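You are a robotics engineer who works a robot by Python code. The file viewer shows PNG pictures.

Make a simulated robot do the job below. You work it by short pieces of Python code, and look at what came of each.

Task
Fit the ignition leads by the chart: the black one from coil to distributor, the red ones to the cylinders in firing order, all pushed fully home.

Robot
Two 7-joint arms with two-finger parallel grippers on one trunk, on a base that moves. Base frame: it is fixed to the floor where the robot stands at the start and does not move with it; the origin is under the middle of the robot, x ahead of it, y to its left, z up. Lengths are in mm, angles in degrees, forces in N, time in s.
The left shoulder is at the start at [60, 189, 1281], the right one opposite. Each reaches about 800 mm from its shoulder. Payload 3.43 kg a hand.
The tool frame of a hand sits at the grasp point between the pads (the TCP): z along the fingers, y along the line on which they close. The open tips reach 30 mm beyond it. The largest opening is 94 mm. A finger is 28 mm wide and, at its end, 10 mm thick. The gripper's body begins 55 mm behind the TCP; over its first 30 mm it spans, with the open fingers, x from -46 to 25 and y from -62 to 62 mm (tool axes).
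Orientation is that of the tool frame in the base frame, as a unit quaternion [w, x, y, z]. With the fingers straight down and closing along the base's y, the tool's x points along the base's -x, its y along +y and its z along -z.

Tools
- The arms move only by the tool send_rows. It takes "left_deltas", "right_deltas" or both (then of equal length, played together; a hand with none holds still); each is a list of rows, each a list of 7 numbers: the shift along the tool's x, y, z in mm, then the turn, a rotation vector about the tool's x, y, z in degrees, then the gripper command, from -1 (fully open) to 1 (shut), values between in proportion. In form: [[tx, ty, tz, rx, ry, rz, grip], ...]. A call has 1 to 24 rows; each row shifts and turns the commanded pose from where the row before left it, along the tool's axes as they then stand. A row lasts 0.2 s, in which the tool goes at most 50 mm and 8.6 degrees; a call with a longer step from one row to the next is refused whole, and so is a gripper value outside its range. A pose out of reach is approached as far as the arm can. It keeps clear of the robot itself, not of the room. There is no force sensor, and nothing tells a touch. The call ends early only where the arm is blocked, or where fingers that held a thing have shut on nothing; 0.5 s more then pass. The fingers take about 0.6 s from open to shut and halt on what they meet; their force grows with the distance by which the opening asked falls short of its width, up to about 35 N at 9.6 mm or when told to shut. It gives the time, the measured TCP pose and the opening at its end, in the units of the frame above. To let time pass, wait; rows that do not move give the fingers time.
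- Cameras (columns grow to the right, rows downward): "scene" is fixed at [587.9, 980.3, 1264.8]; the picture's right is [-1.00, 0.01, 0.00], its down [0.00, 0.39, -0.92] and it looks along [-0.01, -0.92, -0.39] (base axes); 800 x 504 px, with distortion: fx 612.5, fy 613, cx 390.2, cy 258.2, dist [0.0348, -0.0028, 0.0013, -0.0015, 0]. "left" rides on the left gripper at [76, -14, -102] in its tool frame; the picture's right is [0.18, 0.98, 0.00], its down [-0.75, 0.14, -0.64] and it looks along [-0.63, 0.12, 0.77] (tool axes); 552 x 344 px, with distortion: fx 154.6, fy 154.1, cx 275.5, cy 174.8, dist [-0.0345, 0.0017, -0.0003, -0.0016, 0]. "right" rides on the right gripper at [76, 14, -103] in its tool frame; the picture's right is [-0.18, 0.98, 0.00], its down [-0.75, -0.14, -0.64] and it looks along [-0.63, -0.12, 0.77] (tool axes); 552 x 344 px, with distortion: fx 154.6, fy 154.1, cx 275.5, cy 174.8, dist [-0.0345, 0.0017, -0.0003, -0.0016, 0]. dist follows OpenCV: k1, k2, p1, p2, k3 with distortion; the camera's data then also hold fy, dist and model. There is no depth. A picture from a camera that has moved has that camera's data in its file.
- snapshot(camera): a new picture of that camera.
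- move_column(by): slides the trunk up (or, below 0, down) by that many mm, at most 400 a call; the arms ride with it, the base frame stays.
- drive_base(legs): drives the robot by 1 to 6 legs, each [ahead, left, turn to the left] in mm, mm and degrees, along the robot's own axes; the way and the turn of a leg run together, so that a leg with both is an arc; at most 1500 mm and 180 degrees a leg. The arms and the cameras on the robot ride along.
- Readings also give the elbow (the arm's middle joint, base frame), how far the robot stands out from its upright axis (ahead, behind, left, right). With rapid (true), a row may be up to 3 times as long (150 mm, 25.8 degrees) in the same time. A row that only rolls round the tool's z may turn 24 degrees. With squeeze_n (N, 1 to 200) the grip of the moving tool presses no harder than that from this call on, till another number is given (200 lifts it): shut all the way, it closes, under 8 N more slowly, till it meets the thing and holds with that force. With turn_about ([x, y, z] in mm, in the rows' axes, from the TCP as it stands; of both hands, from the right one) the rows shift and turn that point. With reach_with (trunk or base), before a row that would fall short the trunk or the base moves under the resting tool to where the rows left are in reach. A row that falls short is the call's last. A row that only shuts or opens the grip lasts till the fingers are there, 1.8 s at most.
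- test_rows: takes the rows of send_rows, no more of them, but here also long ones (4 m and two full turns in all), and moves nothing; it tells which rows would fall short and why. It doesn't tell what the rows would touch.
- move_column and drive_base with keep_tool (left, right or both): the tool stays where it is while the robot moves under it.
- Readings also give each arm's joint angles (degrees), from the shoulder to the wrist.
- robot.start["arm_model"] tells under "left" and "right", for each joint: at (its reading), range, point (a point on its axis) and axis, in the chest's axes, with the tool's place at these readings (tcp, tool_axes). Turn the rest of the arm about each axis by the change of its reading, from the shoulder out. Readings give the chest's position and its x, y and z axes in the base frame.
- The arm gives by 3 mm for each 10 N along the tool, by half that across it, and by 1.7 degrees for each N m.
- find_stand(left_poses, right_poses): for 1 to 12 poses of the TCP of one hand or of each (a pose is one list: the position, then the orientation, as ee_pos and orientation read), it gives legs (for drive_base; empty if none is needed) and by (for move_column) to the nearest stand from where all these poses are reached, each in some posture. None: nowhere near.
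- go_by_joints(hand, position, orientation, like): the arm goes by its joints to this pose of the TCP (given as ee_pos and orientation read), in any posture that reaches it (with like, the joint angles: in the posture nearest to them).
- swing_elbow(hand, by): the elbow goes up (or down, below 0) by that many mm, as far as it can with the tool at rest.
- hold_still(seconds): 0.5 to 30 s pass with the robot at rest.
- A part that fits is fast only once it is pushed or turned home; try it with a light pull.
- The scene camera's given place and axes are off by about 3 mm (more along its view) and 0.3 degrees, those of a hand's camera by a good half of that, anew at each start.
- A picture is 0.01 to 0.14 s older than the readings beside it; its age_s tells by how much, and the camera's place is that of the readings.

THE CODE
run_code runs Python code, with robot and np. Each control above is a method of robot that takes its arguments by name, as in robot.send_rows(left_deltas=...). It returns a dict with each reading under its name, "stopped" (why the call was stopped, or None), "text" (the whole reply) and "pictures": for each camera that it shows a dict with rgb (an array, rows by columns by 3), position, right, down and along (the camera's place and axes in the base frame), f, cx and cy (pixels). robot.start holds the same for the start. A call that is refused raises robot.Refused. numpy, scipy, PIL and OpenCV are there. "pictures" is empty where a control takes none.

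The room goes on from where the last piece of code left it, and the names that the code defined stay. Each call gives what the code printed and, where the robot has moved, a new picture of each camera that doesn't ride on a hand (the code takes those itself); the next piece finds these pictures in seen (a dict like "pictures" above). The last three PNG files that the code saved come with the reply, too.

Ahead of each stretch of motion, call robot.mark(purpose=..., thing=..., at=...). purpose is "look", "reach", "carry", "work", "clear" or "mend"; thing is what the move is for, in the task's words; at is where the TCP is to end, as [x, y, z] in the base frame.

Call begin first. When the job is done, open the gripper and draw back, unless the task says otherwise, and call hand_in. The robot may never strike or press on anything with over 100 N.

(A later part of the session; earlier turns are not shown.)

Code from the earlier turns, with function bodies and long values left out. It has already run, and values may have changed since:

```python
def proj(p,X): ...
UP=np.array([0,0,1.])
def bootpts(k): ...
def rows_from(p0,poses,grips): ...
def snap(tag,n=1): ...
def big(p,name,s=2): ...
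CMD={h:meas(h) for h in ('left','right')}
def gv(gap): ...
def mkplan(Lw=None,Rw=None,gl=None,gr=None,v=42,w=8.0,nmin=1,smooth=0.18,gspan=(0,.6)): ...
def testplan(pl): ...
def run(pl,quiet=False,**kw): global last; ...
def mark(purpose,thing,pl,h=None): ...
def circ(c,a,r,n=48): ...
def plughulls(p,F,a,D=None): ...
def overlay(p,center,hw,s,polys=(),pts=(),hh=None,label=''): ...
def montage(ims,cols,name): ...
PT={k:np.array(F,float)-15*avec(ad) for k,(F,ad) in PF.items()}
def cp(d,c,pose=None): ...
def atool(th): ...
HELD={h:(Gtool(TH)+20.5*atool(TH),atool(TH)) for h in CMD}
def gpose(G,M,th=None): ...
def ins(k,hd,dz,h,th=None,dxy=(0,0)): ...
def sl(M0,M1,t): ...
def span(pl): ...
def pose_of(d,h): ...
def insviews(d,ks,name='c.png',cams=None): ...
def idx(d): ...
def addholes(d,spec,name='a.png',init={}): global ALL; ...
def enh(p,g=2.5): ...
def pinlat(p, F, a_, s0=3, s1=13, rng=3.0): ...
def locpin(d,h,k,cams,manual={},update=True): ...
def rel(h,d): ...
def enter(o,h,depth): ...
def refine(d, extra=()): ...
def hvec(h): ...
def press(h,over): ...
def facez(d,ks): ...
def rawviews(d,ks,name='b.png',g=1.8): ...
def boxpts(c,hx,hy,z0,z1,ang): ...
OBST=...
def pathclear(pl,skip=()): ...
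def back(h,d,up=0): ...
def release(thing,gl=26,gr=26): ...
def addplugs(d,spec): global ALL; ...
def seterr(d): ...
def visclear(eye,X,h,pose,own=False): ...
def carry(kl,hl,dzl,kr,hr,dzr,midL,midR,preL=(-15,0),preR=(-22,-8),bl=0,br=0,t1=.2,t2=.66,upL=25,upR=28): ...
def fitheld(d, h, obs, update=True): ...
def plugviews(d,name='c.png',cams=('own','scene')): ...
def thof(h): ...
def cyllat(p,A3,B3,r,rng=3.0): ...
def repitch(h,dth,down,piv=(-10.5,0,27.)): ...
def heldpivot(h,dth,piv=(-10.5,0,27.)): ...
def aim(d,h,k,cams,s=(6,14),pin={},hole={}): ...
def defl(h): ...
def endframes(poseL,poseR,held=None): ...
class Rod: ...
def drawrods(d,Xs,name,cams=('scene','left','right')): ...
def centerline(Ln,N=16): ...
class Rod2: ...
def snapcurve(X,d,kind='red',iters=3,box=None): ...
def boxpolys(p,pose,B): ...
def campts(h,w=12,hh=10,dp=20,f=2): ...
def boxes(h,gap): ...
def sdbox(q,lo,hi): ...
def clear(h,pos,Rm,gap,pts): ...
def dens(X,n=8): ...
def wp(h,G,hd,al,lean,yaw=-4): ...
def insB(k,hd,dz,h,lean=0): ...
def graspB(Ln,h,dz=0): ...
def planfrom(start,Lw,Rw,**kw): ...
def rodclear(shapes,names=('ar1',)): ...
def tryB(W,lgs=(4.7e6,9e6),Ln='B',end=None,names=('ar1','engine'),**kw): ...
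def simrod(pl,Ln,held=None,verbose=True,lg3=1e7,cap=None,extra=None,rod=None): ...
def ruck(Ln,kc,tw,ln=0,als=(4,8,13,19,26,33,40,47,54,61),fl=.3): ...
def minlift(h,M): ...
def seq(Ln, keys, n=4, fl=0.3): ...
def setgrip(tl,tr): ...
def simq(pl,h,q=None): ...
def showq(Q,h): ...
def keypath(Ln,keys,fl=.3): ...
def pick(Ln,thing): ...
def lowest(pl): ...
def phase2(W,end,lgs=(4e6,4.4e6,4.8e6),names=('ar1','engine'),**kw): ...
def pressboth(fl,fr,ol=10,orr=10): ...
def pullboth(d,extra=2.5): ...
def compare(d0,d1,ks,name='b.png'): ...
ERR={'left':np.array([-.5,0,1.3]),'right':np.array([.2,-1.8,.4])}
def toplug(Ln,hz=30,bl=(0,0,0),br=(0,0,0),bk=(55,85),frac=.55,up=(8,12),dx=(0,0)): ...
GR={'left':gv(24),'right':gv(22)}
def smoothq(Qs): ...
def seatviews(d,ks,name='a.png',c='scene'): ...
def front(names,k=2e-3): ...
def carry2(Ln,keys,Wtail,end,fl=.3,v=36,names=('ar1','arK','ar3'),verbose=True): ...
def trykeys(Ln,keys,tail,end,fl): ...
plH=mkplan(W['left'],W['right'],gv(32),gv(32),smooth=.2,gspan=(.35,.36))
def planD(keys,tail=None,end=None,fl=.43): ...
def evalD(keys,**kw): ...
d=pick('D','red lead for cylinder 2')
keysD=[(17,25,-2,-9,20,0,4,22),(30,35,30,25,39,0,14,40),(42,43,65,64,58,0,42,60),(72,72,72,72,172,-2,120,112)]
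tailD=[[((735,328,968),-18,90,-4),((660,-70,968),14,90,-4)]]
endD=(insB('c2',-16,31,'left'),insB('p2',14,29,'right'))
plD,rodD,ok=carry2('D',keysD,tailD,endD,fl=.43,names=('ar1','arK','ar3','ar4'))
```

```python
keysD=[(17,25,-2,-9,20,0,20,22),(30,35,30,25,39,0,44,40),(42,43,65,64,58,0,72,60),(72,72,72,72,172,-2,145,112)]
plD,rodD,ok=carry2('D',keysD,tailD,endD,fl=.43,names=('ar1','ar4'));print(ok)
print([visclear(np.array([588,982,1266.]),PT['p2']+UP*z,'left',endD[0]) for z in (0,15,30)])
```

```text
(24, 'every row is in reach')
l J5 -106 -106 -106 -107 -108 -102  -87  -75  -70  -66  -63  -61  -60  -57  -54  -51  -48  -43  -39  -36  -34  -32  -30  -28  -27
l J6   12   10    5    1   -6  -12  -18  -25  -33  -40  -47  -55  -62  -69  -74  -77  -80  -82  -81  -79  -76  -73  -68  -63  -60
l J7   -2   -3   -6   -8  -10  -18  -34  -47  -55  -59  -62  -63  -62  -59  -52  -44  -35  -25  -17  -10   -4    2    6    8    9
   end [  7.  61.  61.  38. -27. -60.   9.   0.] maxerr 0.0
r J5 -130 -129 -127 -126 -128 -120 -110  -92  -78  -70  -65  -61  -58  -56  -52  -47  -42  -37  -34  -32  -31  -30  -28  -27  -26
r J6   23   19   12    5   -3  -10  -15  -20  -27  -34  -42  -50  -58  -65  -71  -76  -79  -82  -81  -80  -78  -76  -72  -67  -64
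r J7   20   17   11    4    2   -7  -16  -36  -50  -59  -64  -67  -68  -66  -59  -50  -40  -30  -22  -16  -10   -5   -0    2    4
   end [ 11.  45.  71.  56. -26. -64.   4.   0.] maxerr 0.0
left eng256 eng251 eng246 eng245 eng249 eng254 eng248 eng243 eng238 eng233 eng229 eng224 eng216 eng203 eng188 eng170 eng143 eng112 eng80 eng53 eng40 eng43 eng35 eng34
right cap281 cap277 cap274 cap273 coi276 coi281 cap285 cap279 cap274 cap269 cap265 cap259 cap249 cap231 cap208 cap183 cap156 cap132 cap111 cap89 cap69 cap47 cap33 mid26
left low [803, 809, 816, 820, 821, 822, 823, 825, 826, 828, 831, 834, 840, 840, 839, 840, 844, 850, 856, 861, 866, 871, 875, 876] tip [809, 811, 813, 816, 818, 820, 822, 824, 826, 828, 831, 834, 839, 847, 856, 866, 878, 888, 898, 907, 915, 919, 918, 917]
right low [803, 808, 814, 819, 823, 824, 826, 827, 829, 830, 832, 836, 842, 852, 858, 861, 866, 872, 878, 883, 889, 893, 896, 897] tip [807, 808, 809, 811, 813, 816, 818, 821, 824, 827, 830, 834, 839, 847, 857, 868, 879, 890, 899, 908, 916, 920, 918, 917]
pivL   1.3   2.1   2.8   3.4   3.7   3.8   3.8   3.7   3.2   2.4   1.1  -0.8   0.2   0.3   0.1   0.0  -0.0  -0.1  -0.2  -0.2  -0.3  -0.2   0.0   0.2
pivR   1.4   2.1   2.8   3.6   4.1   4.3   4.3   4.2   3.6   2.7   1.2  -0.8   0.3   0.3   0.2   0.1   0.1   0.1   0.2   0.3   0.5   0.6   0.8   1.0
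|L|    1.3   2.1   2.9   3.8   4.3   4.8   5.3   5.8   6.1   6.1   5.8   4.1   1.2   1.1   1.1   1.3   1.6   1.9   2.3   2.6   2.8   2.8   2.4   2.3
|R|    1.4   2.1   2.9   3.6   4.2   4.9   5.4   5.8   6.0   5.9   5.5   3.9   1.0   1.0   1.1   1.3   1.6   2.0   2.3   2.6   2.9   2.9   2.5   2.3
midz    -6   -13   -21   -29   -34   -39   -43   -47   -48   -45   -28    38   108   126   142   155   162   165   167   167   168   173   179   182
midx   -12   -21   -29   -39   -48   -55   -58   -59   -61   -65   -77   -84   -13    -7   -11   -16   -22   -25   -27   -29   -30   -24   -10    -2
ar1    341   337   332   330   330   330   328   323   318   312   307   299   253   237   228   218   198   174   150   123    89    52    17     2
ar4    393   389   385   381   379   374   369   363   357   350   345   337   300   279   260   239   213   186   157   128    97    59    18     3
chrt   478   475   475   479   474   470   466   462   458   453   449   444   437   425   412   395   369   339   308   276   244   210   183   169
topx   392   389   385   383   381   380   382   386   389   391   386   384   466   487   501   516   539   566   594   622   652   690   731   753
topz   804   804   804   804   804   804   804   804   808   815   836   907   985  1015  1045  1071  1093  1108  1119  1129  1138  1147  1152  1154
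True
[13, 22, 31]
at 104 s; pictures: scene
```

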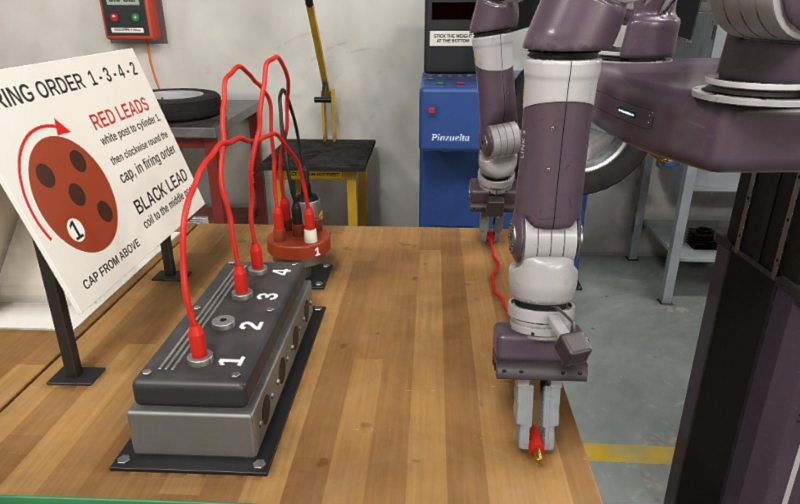

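```python
keysD=[(17,25,-2,-9,23,0,17,22),(30,35,30,25,43,0,40,39),(42,43,65,64,61,0,70,59),(72,72,72,72,172,-2,143,112)]
plD,rodD,ok=carry2('D',keysD,tailD,endD,fl=.43,verbose=False);print(ok);assert ok
mark('carry','red lead for cylinder 2',plD,'right');print(run(plD))
d=snap('Dcar',3)
ksD={'left':'c2','right':'p2'}
plugviews(d);insviews(d,ksD,'ins.png')
```

```text
(24, 'every row is in reach')
True
left pos [766.5 322.2 956.1] err [-1.21  0.86  0.25] rot [0.14 0.03 0.13] gap 15.5 q [7.4, 62.3, 51.1, 51.9, -25.4, -64.7, 6.2]
right pos [691.  -64.4 958. ] err [-0.45 -2.45 -0.02] rot [-0.06 -0.3   0.19] gap 15.4 q [11.7, 49.3, 59.5, 68.4, -26.3, -68.9, 1.2]
t 110.1 chest [142.6, 139.8, 1273.5] stopped None
True
at 110 s; pictures: scene, c.png, ins.png
```

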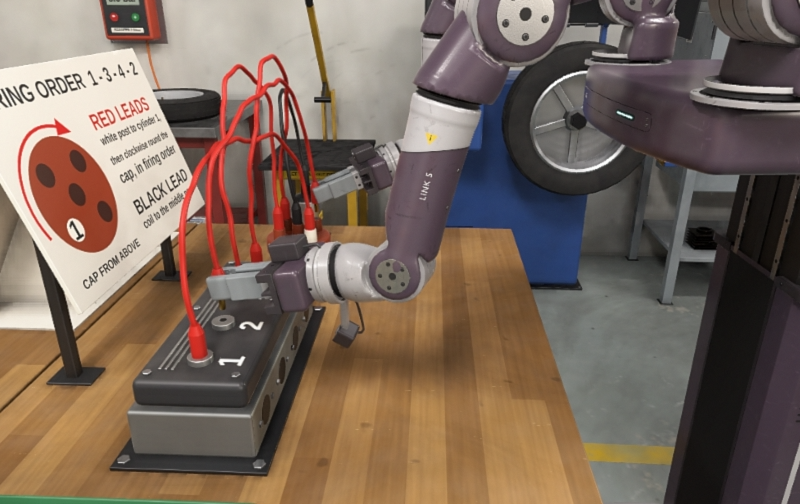

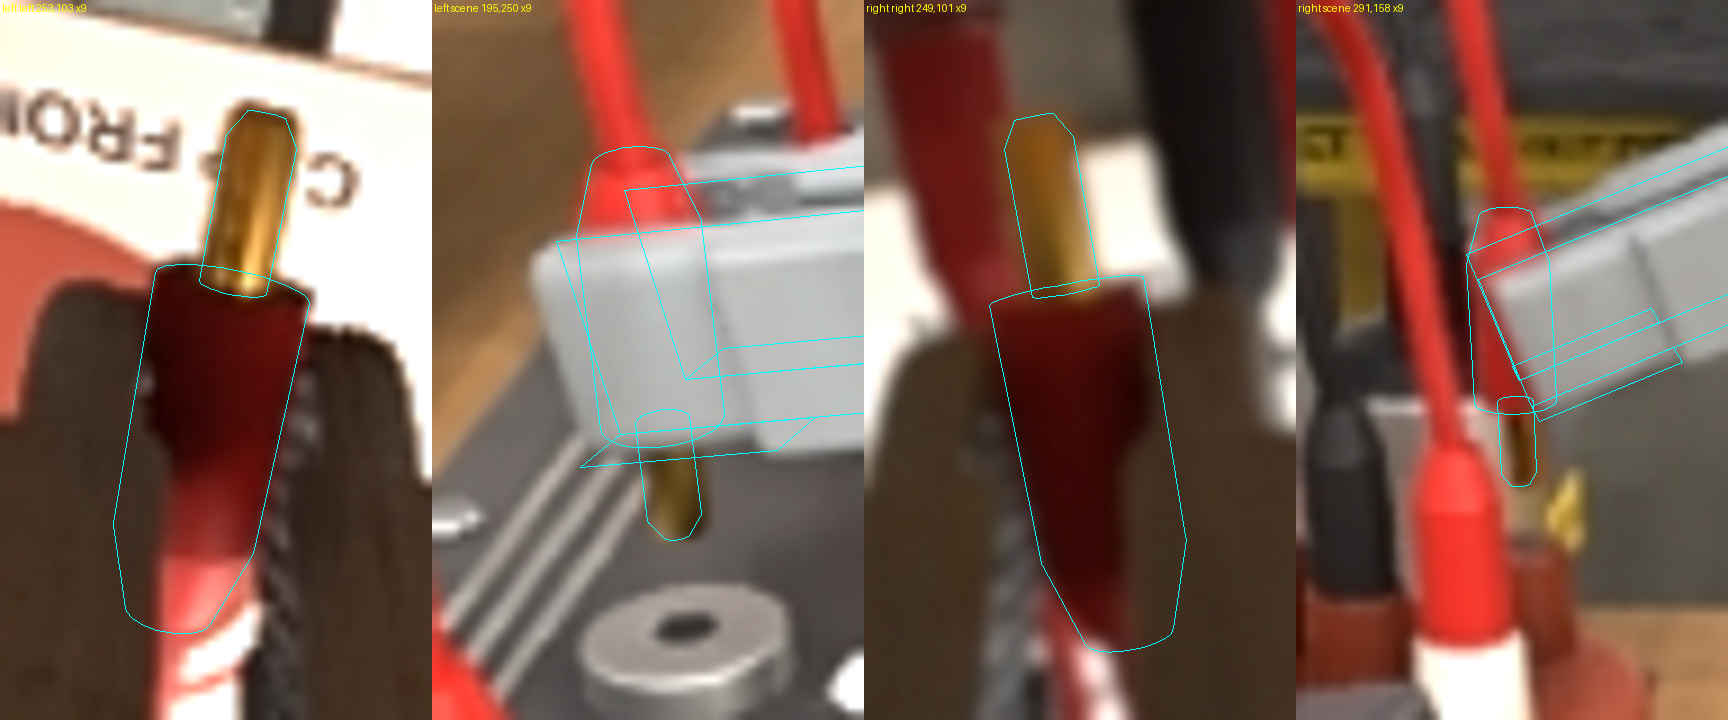

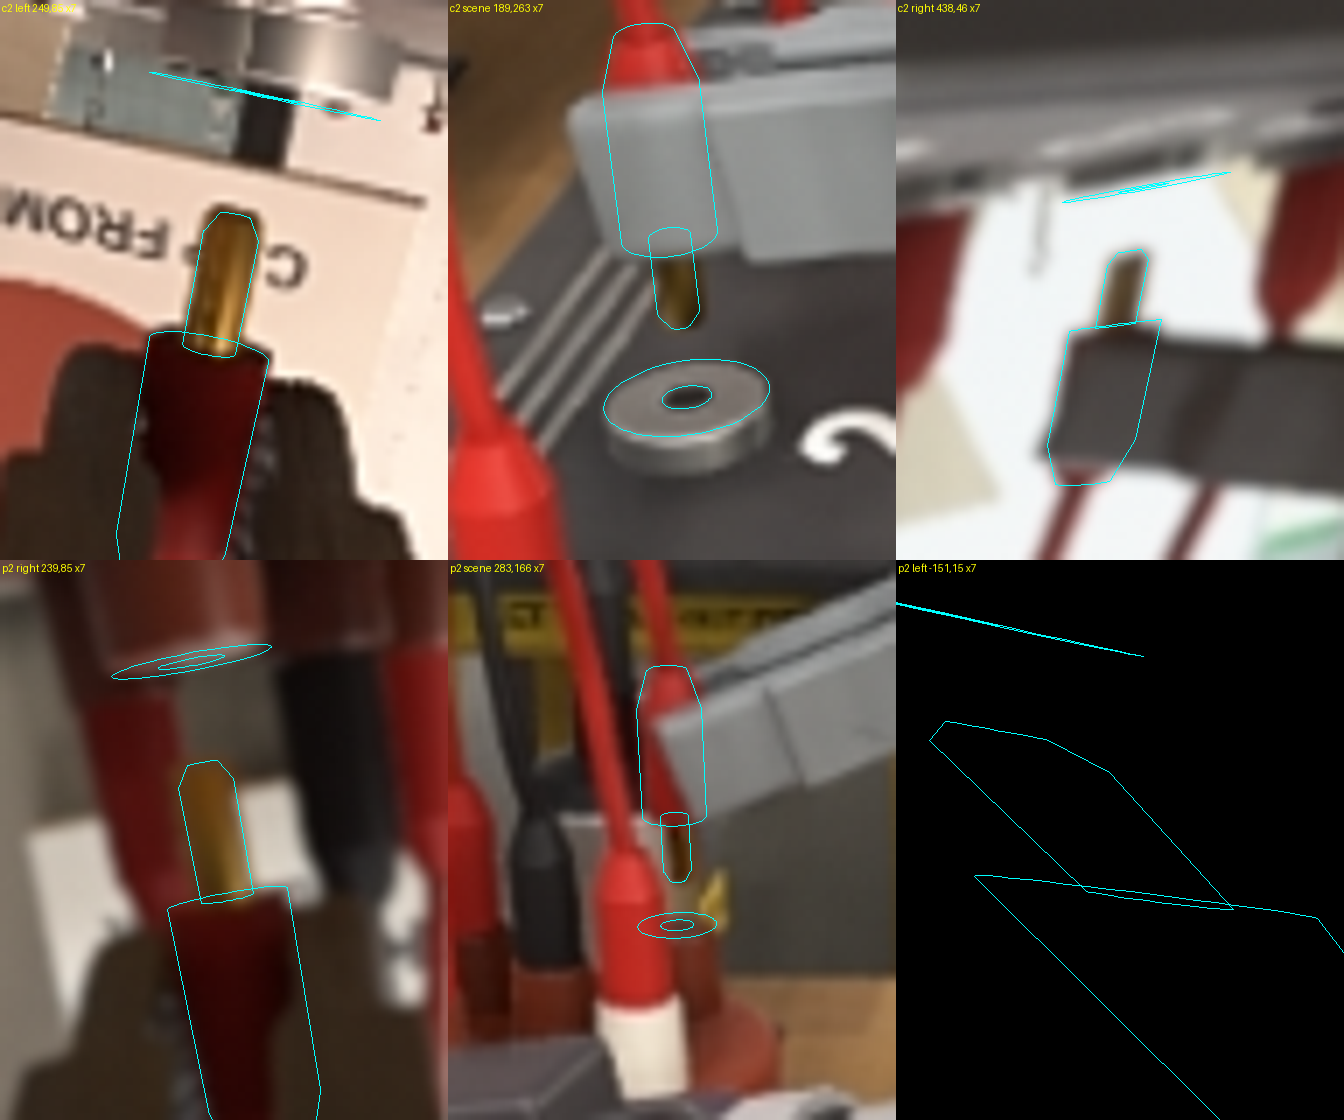

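```python
d=snap('Dcar2',4)
oL,i1=aim(d,'left','c2',('left','scene'),hole={'left':cyllat(cp(d,'left'),PT['c2']-UP*3,PT['c2']-UP*7,13.6,2)[0]})
oR,i2=aim(d,'right','p2',('right','scene'),s=(5,13),hole={'right':cyllat(cp(d,'right'),PT['p2']-UP*3,PT['p2']-UP*9,9.8,2)[0]})
montage(i1+i2,4,'a.png')
seterr(d)
montage([overlay(cp(d,'left'),proj(cp(d,'left'),PT['c2']),60,7,[proj(cp(d,'left'),circ(PT['c2'],UP,14))],hh=45),overlay(cp(d,'right'),proj(cp(d,'right'),PT['p2']),60,7,[proj(cp(d,'right'),circ(PT[k],UP,9.8)) for k in ('p2','p1','p4','mid')],hh=45)],2,'b.png')
```

```text
left: n [0.17 0.99] pin 0.05 (dw 0.45) hole 0.70
   hole dz -0.13
  scene: n [-0.96 -0.29] pin 0.88 (dw 0.23) hole 0.06
left tip - hole [-0.84 -1.4  13.96] model corr [-0.68 -0.53]
  right: n [-0.15  0.99] pin -0.77 (dw 0.63) hole -0.74
   hole dz 0.11
  scene: n [-0.99 -0.12] pin -4.41 (dw -1.06) hole 0.01
right tip - hole [ 3.64 -0.44 11.74] model corr [4.29 0.61]
ERR {'left': array([-1.  , -0.18,  0.76]), 'right': array([-0.23, -2.42,  0.22])}
at 110 s; pictures: a.png, b.png
```

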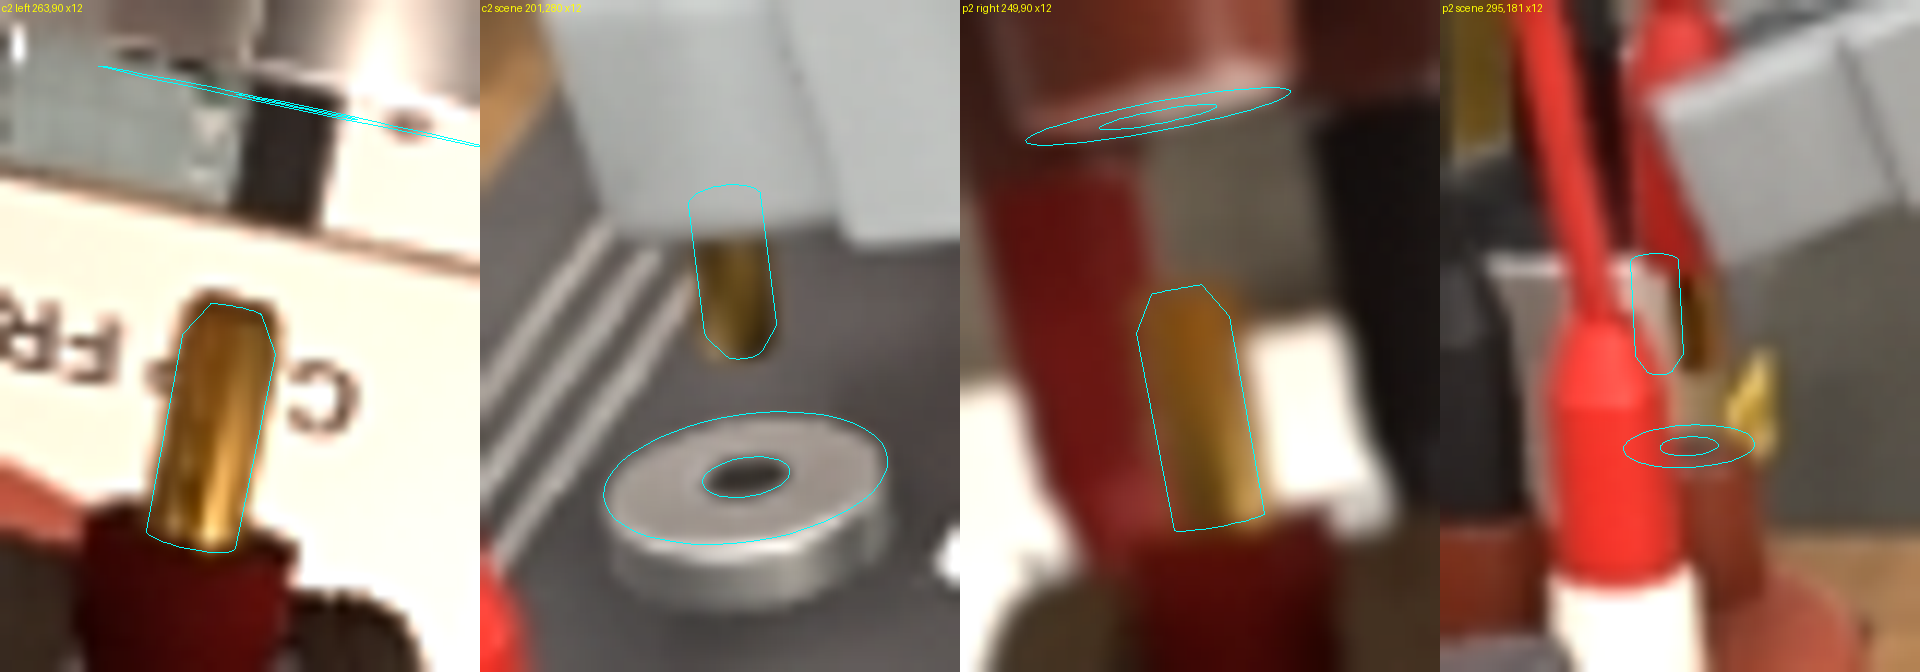

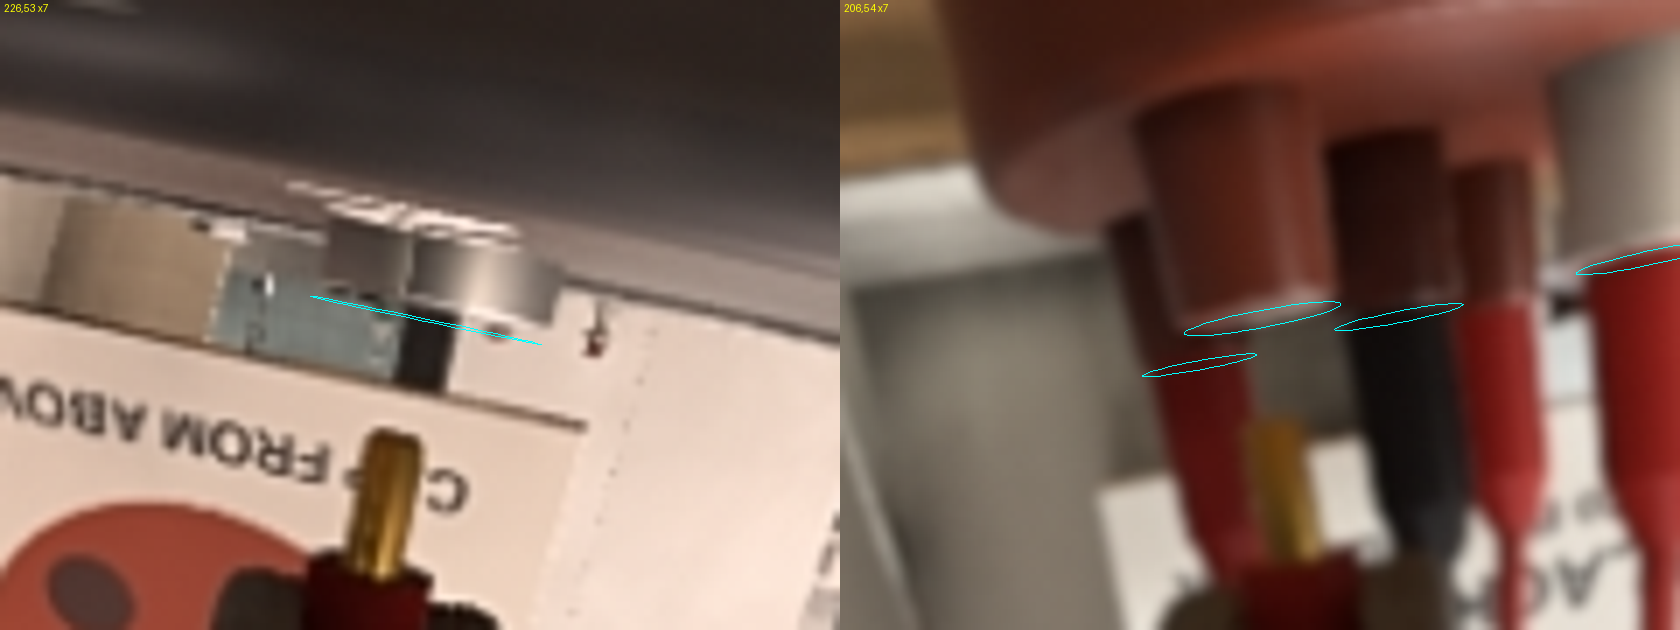

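```python
oR,i2=aim(d,'right','p2',('right','scene'),s=(5,13),pin={'scene':1.7,'right':-.2},hole={'right':-.7})
p=cp(d,'scene');t,M=pose_of(d,'right');F=t+M@HELD['right'][0];a_=M@HELD['right'][1];n=np.array([-.99,-.12,0])
ctr=proj(p,PT['p2']+UP*28)
montage(i2+[overlay(p,ctr,13,18,list(plughulls(p,F+1.7*n,a_)),hh=24),overlay(p,ctr,13,18,[],hh=24)],4,'a.png')
u,v=np.round(proj(p,F+9*a_)).astype(int);print(proj(p,F+9*a_),u)
print(p['rgb'][v-1:v+2,u-5:u+7].mean(0).round().T)
```

```text
right: n [-0.15  0.99] pin -0.2 (dw 0.63) hole -0.70
   hole dz 0.11
  scene: n [-0.99 -0.12] pin 1.7 (dw -1.06) hole 0.01
right tip - hole [-2.36 -0.81 11.74] model corr [-1.7   0.24]
[315.12 206.98] 315
[[160. 156. 155. 139.  98.  64.  69.  89.  87.  82.  81.  80.]
 [ 71.  94. 117. 114.  74.  37.  39.  58.  63.  69.  74.  74.]
 [ 63.  84. 105.  99.  55.  12.   8.  30.  44.  60.  69.  67.]]
at 110 s; pictures: a.png
```

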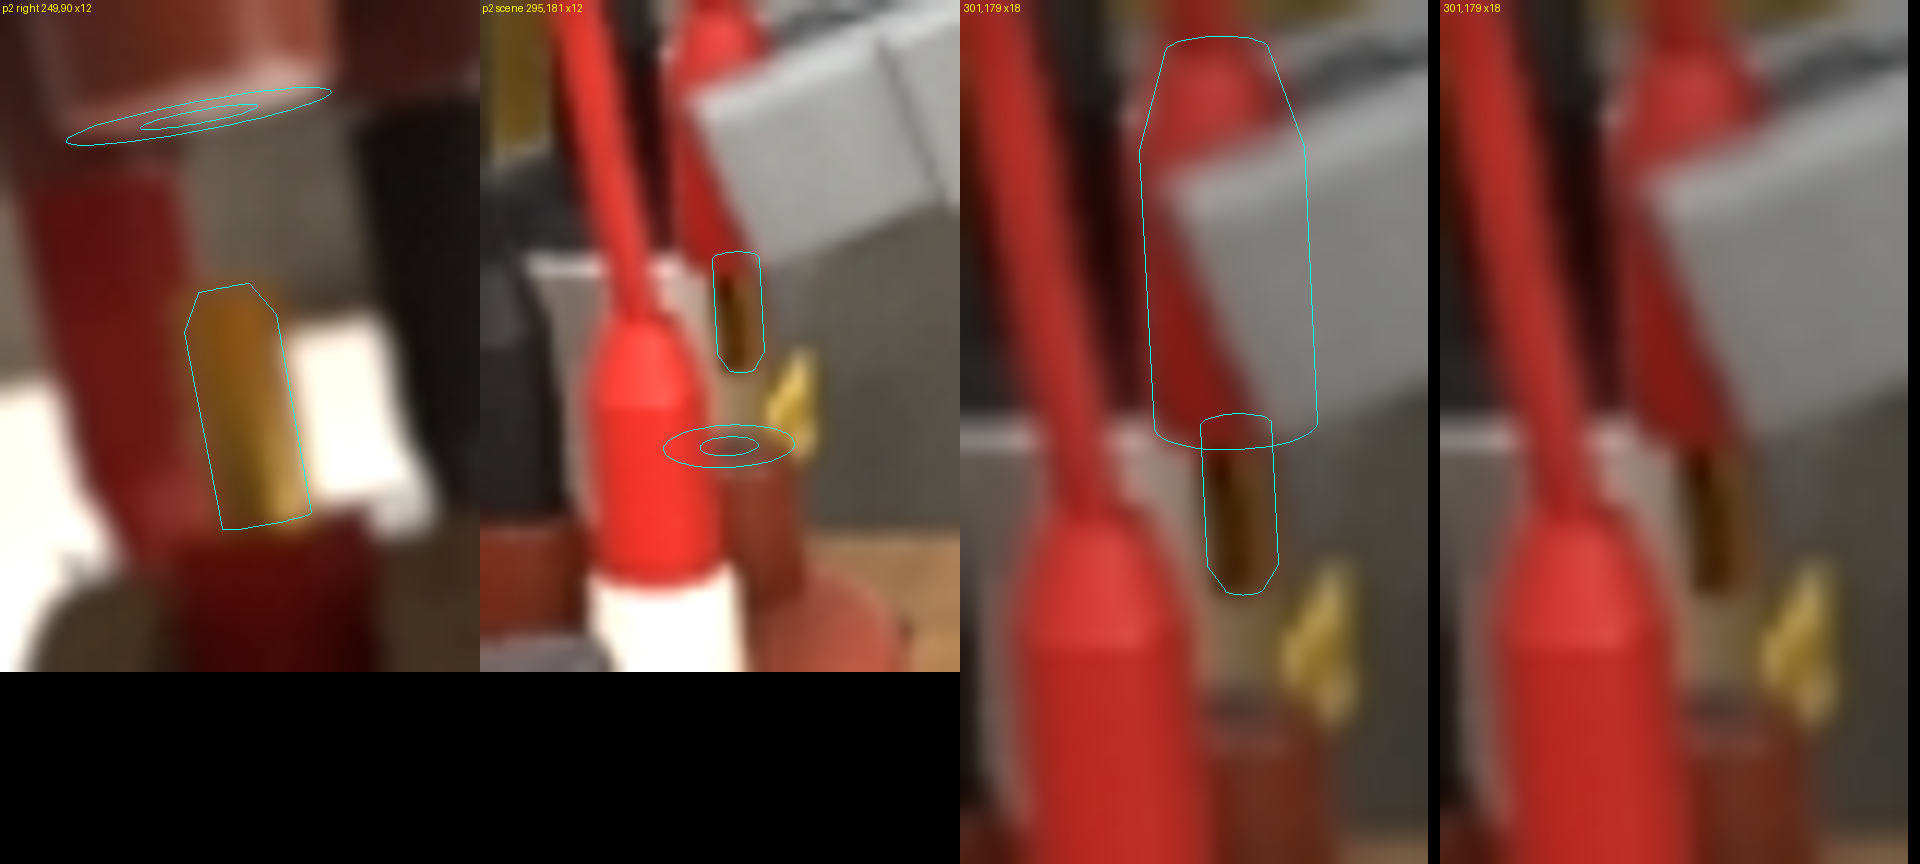

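```python
oL2=np.array([-.4,-1.2,oL[2]+.3]);oR2=np.array([-1.8,-.35,oR[2]+.5])
pl=mkplan(enter(oL2,'left',5.5),enter(oR2,'right',6),v=4.5,smooth=.1)
mark('work','red lead for cylinder 2',pl);print(run(pl))
d=snap('Dent',3);print({h:round(defl(h),2) for h in CMD});facez(d,ksD)
try: rawviews(d,ksD)
except Exception as e: print(e)
```

```text
left pos [767.1 323.3 938.3] err [-1.01  0.76  2.21] rot [-0.02 -0.18 -0.28] gap 15.5 q [7.5, 67.4, 49.2, 48.4, -25.6, -64.7, 6.4]
right pos [694.2 -62.6 941. ] err [ 0.95 -1.    1.22] rot [ 0.02 -0.38  0.09] gap 15.4 q [11.5, 53.9, 58.5, 64.9, -26.2, -69.0, 1.2]
t 111.5 chest [141.4, 140.0, 1275.4] stopped None
True
{'left': np.float64(1.45), 'right': np.float64(1.0)}
left face - socket [ 0.76  0.38 13.02] actual-cmd [-0.54 -0.05  2.48]
right face - socket [ 2.03  0.49 11.29] actual-cmd [ 0.69 -1.25  0.97]
at 112 s; pictures: scene, b.png
```

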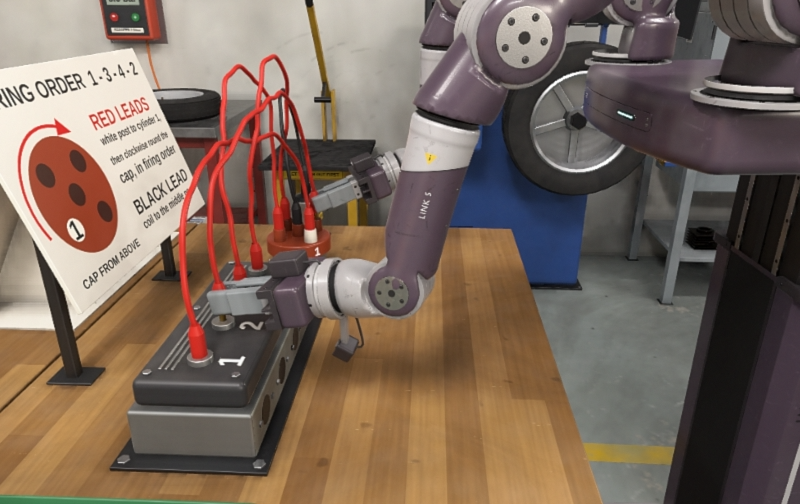

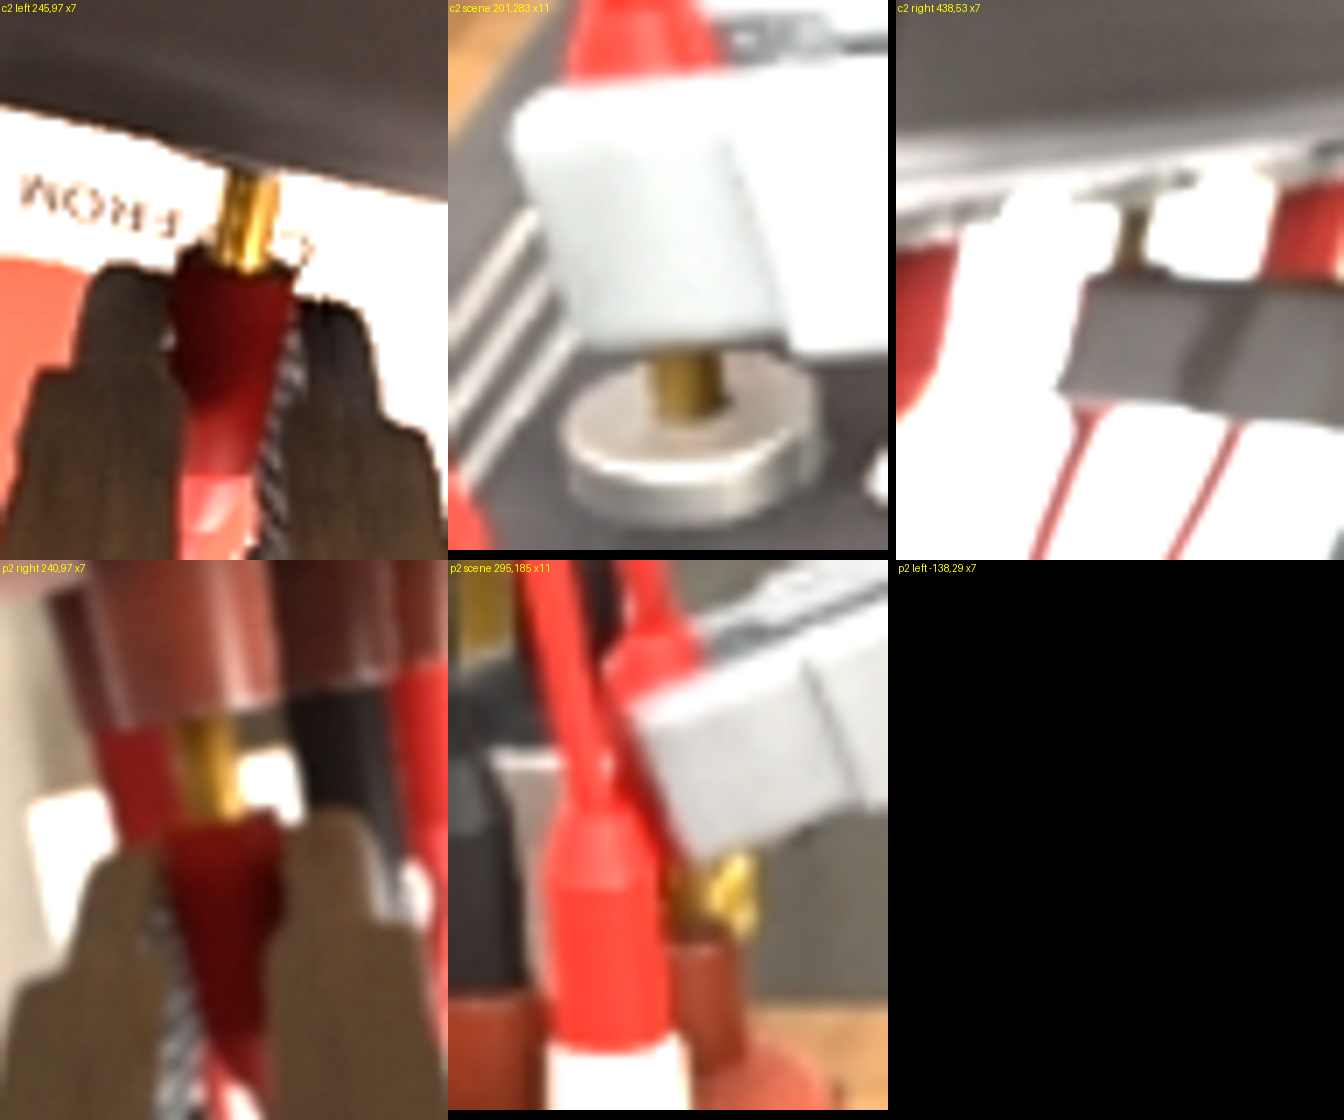

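```python
print(pressboth(12.2,12.0))
d0=snap('Dprs',3);facez(d0,ksD);rawviews(d0,ksD)
```

```text
left pos [767.9 323.1 925.5] err [-1.81  0.56 11.61] rot [-0.33 -1.13 -0.41] gap 15.5 q [7.7, 73.0, 46.6, 44.4, -26.3, -64.5, 7.2]
right pos [693.4 -62.9 928. ] err [-1.45 -1.3  10.22] rot [ 0.38 -1.56  0.4 ] gap 15.4 q [11.5, 58.9, 57.1, 60.9, -26.4, -69.6, 1.5]
t 113.1 chest [136.4, 139.1, 1274.4] stopped None
True
left face - socket [1.05 0.4  0.49] actual-cmd [-2.15  0.24 11.72]
right face - socket [ 1.51  0.39 -1.11] actual-cmd [-1.9  -1.56 10.  ]
at 113 s; pictures: scene, b.png
```

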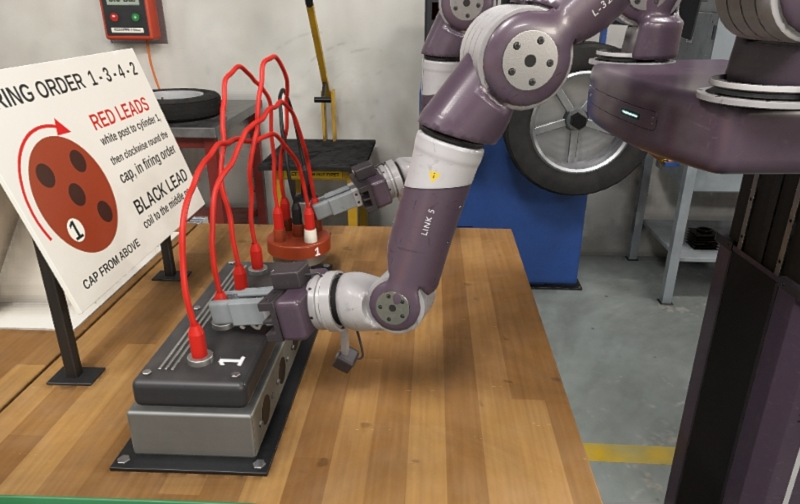

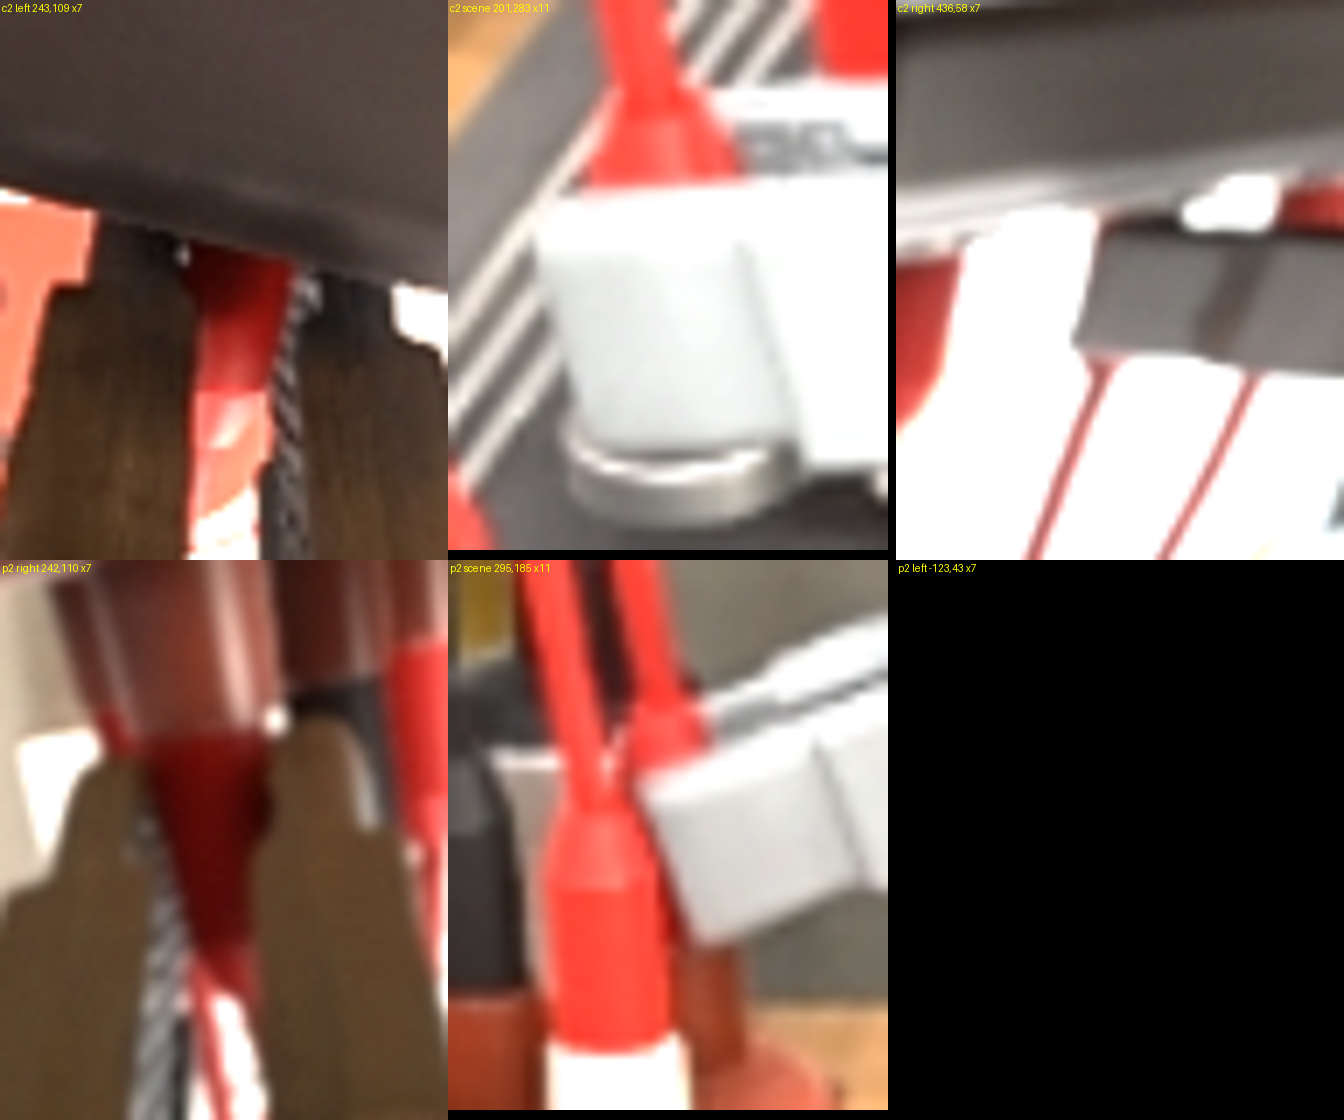

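```python
d0=snap('Dprs2',6)
seatviews(d0,['c1','c2','c3'],'seat.png')
p=cp(d0,'right');t,M=pose_of(d0,'left');F=t+M@HELD['left'][0];a_=M@HELD['left'][1]
ctr=proj(p,PT['c2']+UP*8)
montage([overlay(p,ctr,24,16,[],hh=20),overlay(p,ctr,24,16,[plughulls(p,F,a_)[0],proj(p,circ(PT['c2'],UP,14))],hh=20)],2,'a.png')
```

```text
at 113 s; pictures: seat.png, a.png
```

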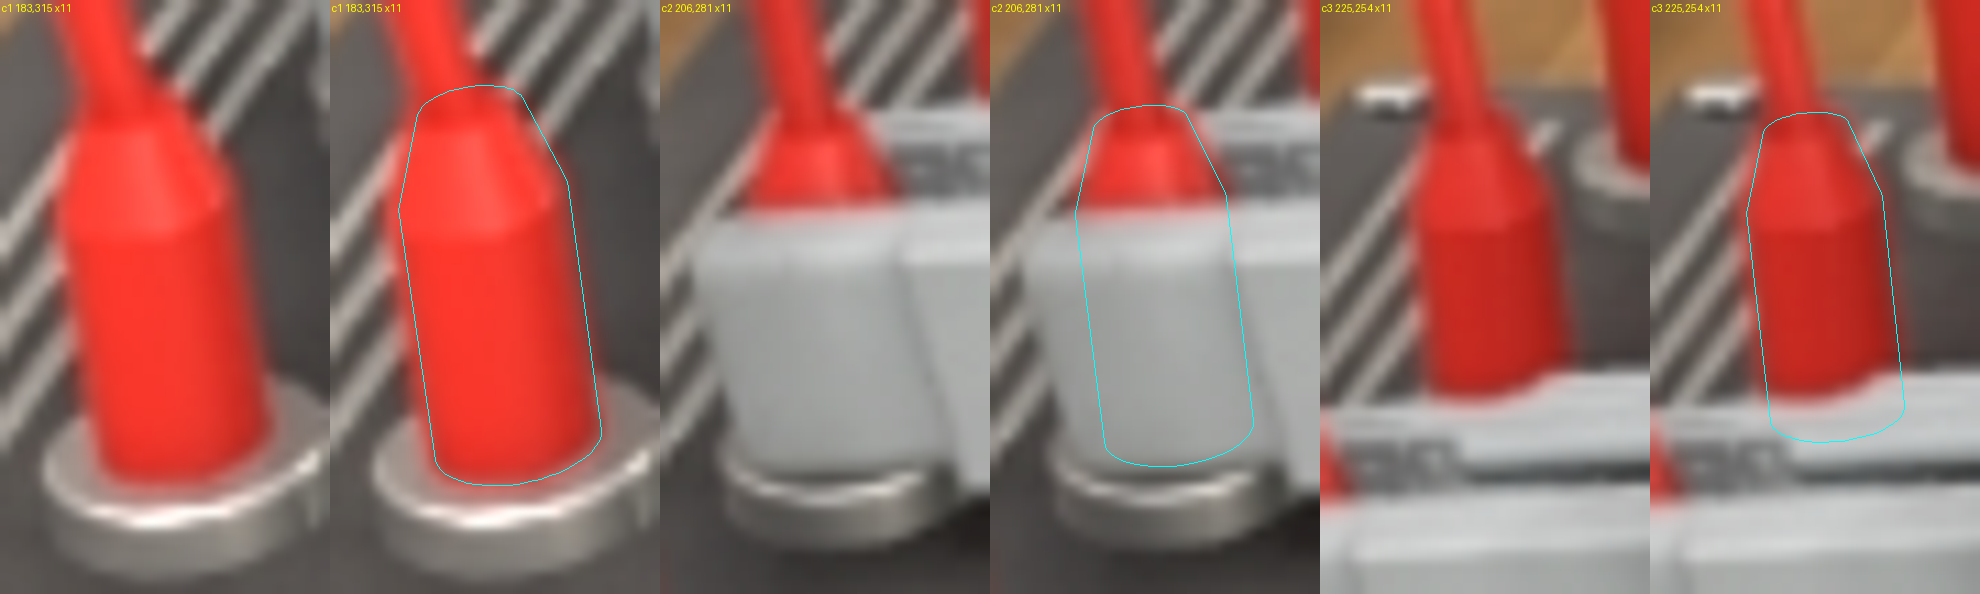

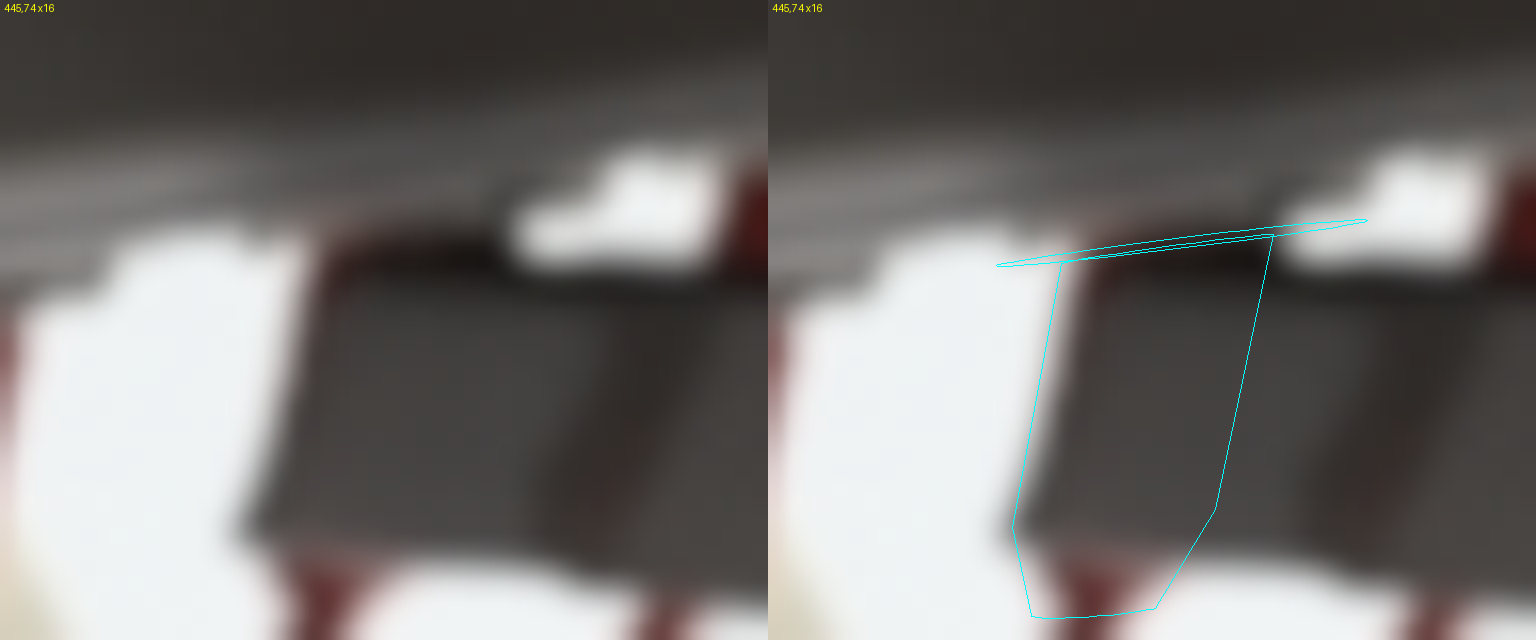

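```python
ERR['left'][2]=-.3;ERR['right'][2]=-.3
print(pullboth(d0))
d1=snap('Dpull',3);facez(d1,ksD);compare(d0,d1,ksD)
```

```text
left pos [769.2 323.  925.7] err [ 1.09  0.46 -2.71] rot [ 0.    0.37 -0.01] gap 15.5 q [7.6, 69.6, 48.4, 47.1, -25.8, -64.2, 6.6]
right pos [693.3 -63.  928.9] err [ 0.05 -1.4  -1.68] rot [0.05 0.36 0.31] gap 15.4 q [11.5, 55.9, 58.0, 63.5, -26.2, -68.6, 1.2]
t 114.1 chest [144.6, 140.5, 1273.9] stopped None
True
left face - socket [ 1.64  0.84 -0.04] actual-cmd [ 0.6   0.41 -2.61]
right face - socket [ 1.23  0.62 -1.14] actual-cmd [ 0.23 -1.18 -1.94]
at 114 s; pictures: scene, b.png
```

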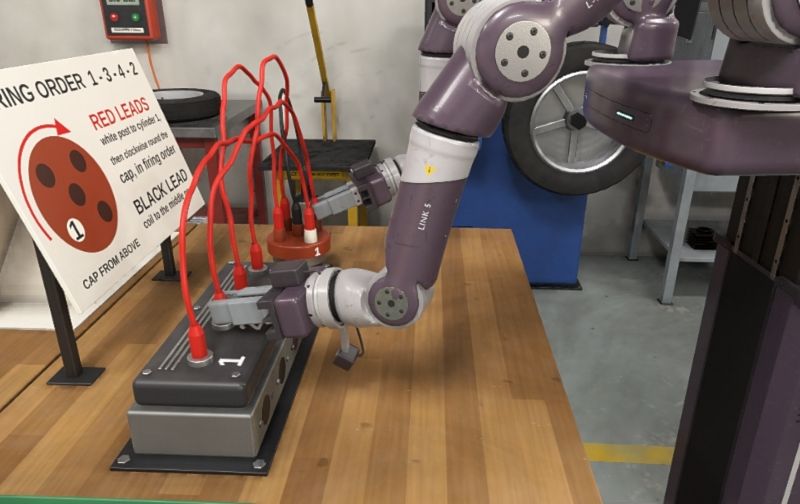

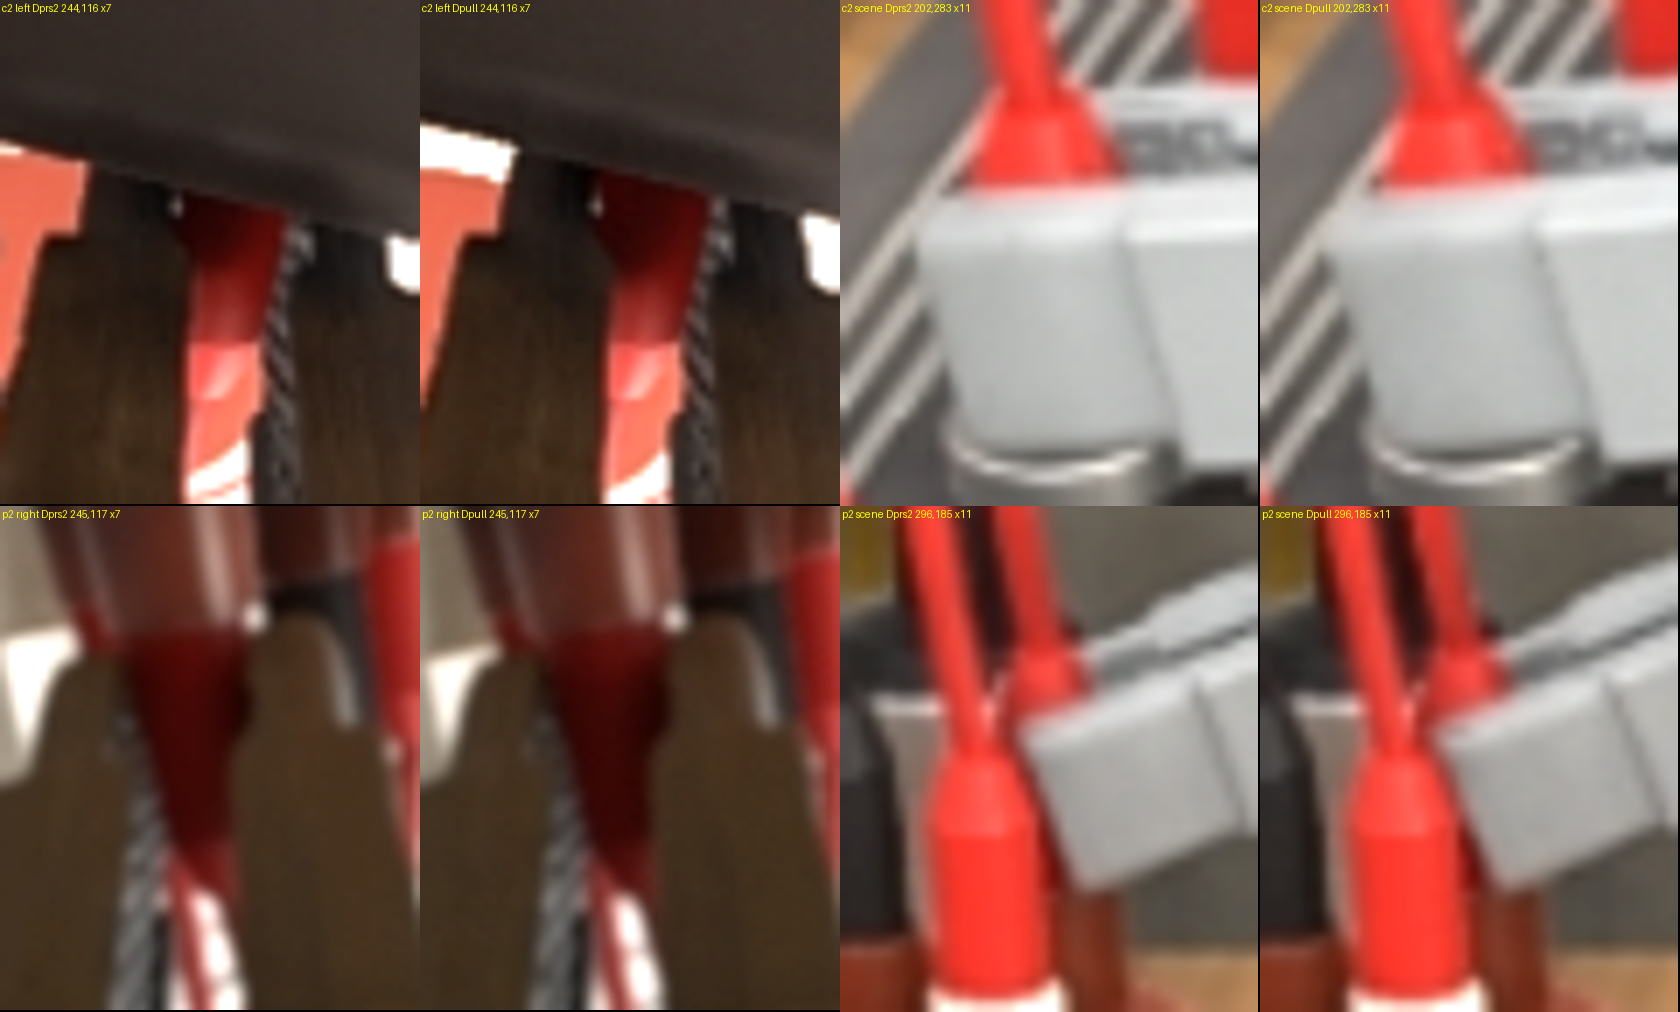

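```python
OBST['p2']=bootpts('p2');OBST['c2']=bootpts('c2');X2=rodD.X-UP*30;OBST['ar2']=dens(X2)
GRs=dict(GR);GR.update({'left':gv(30),'right':gv(30)})
pl=mkplan([back('left',60,6),back('left',170,20)],[back('right',60,4),back('right',150,4)],-1,-1,smooth=.2,v=34,gspan=(.4,.9))
t=testplan(pl);print(t);pathclear(pl);GR.update(GRs)
assert t[1].startswith('every')
release('red lead for cylinder 2',30,30)
mark('clear','red lead for cylinder 2',pl);print(run(pl))
d=snap('fin',5)
seatviews(d,['c1','c2','c3','c4','p1','p3','p4','mid','p2'],'seat.png')
big(cp(d,'right'),'r.png',3);big(cp(d,'left'),'l.png',3)
```

```text
(7, 'every row is in reach')
left c28 eng25 eng35 eng55 eng80 eng101 eng112
right p27 p230 p257 p284 p2111 ar2132 ar2141
left pos [767.1 322.5 927.3] err [-1.01 -0.04 -1.11] rot [ 0.04  0.13 -0.11] gap 30.4 q [7.6, 69.5, 48.4, 47.1, -25.7, -64.3, 6.5]
right pos [693.6 -63.8 931.6] err [ 0.35 -2.2   1.02] rot [ 0.01 -0.13  0.25] gap 30.3 q [11.5, 55.9, 58.0, 63.4, -26.2, -68.8, 1.2]
t 115.4 chest [142.5, 139.5, 1274.5] stopped None
left pos [608.2 367.  983.9] err [-0.06 -1.37  0.15] rot [-0.05  0.14 -0.18] gap 93.6 q [24.0, 41.6, 71.0, 75.6, -39.4, -84.3, -5.2]
right pos [555.5 -98.  983.9] err [-0.14 -2.09  0.48] rot [-0.23  0.33  0.11] gap 94.0 q [29.9, 35.0, 73.1, 87.5, -41.3, -82.3, -11.0]
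t 117.3 chest [140.8, 139.2, 1274.6] stopped None
True
at 117 s; pictures: scene, seat.png, r.png, l.png
```

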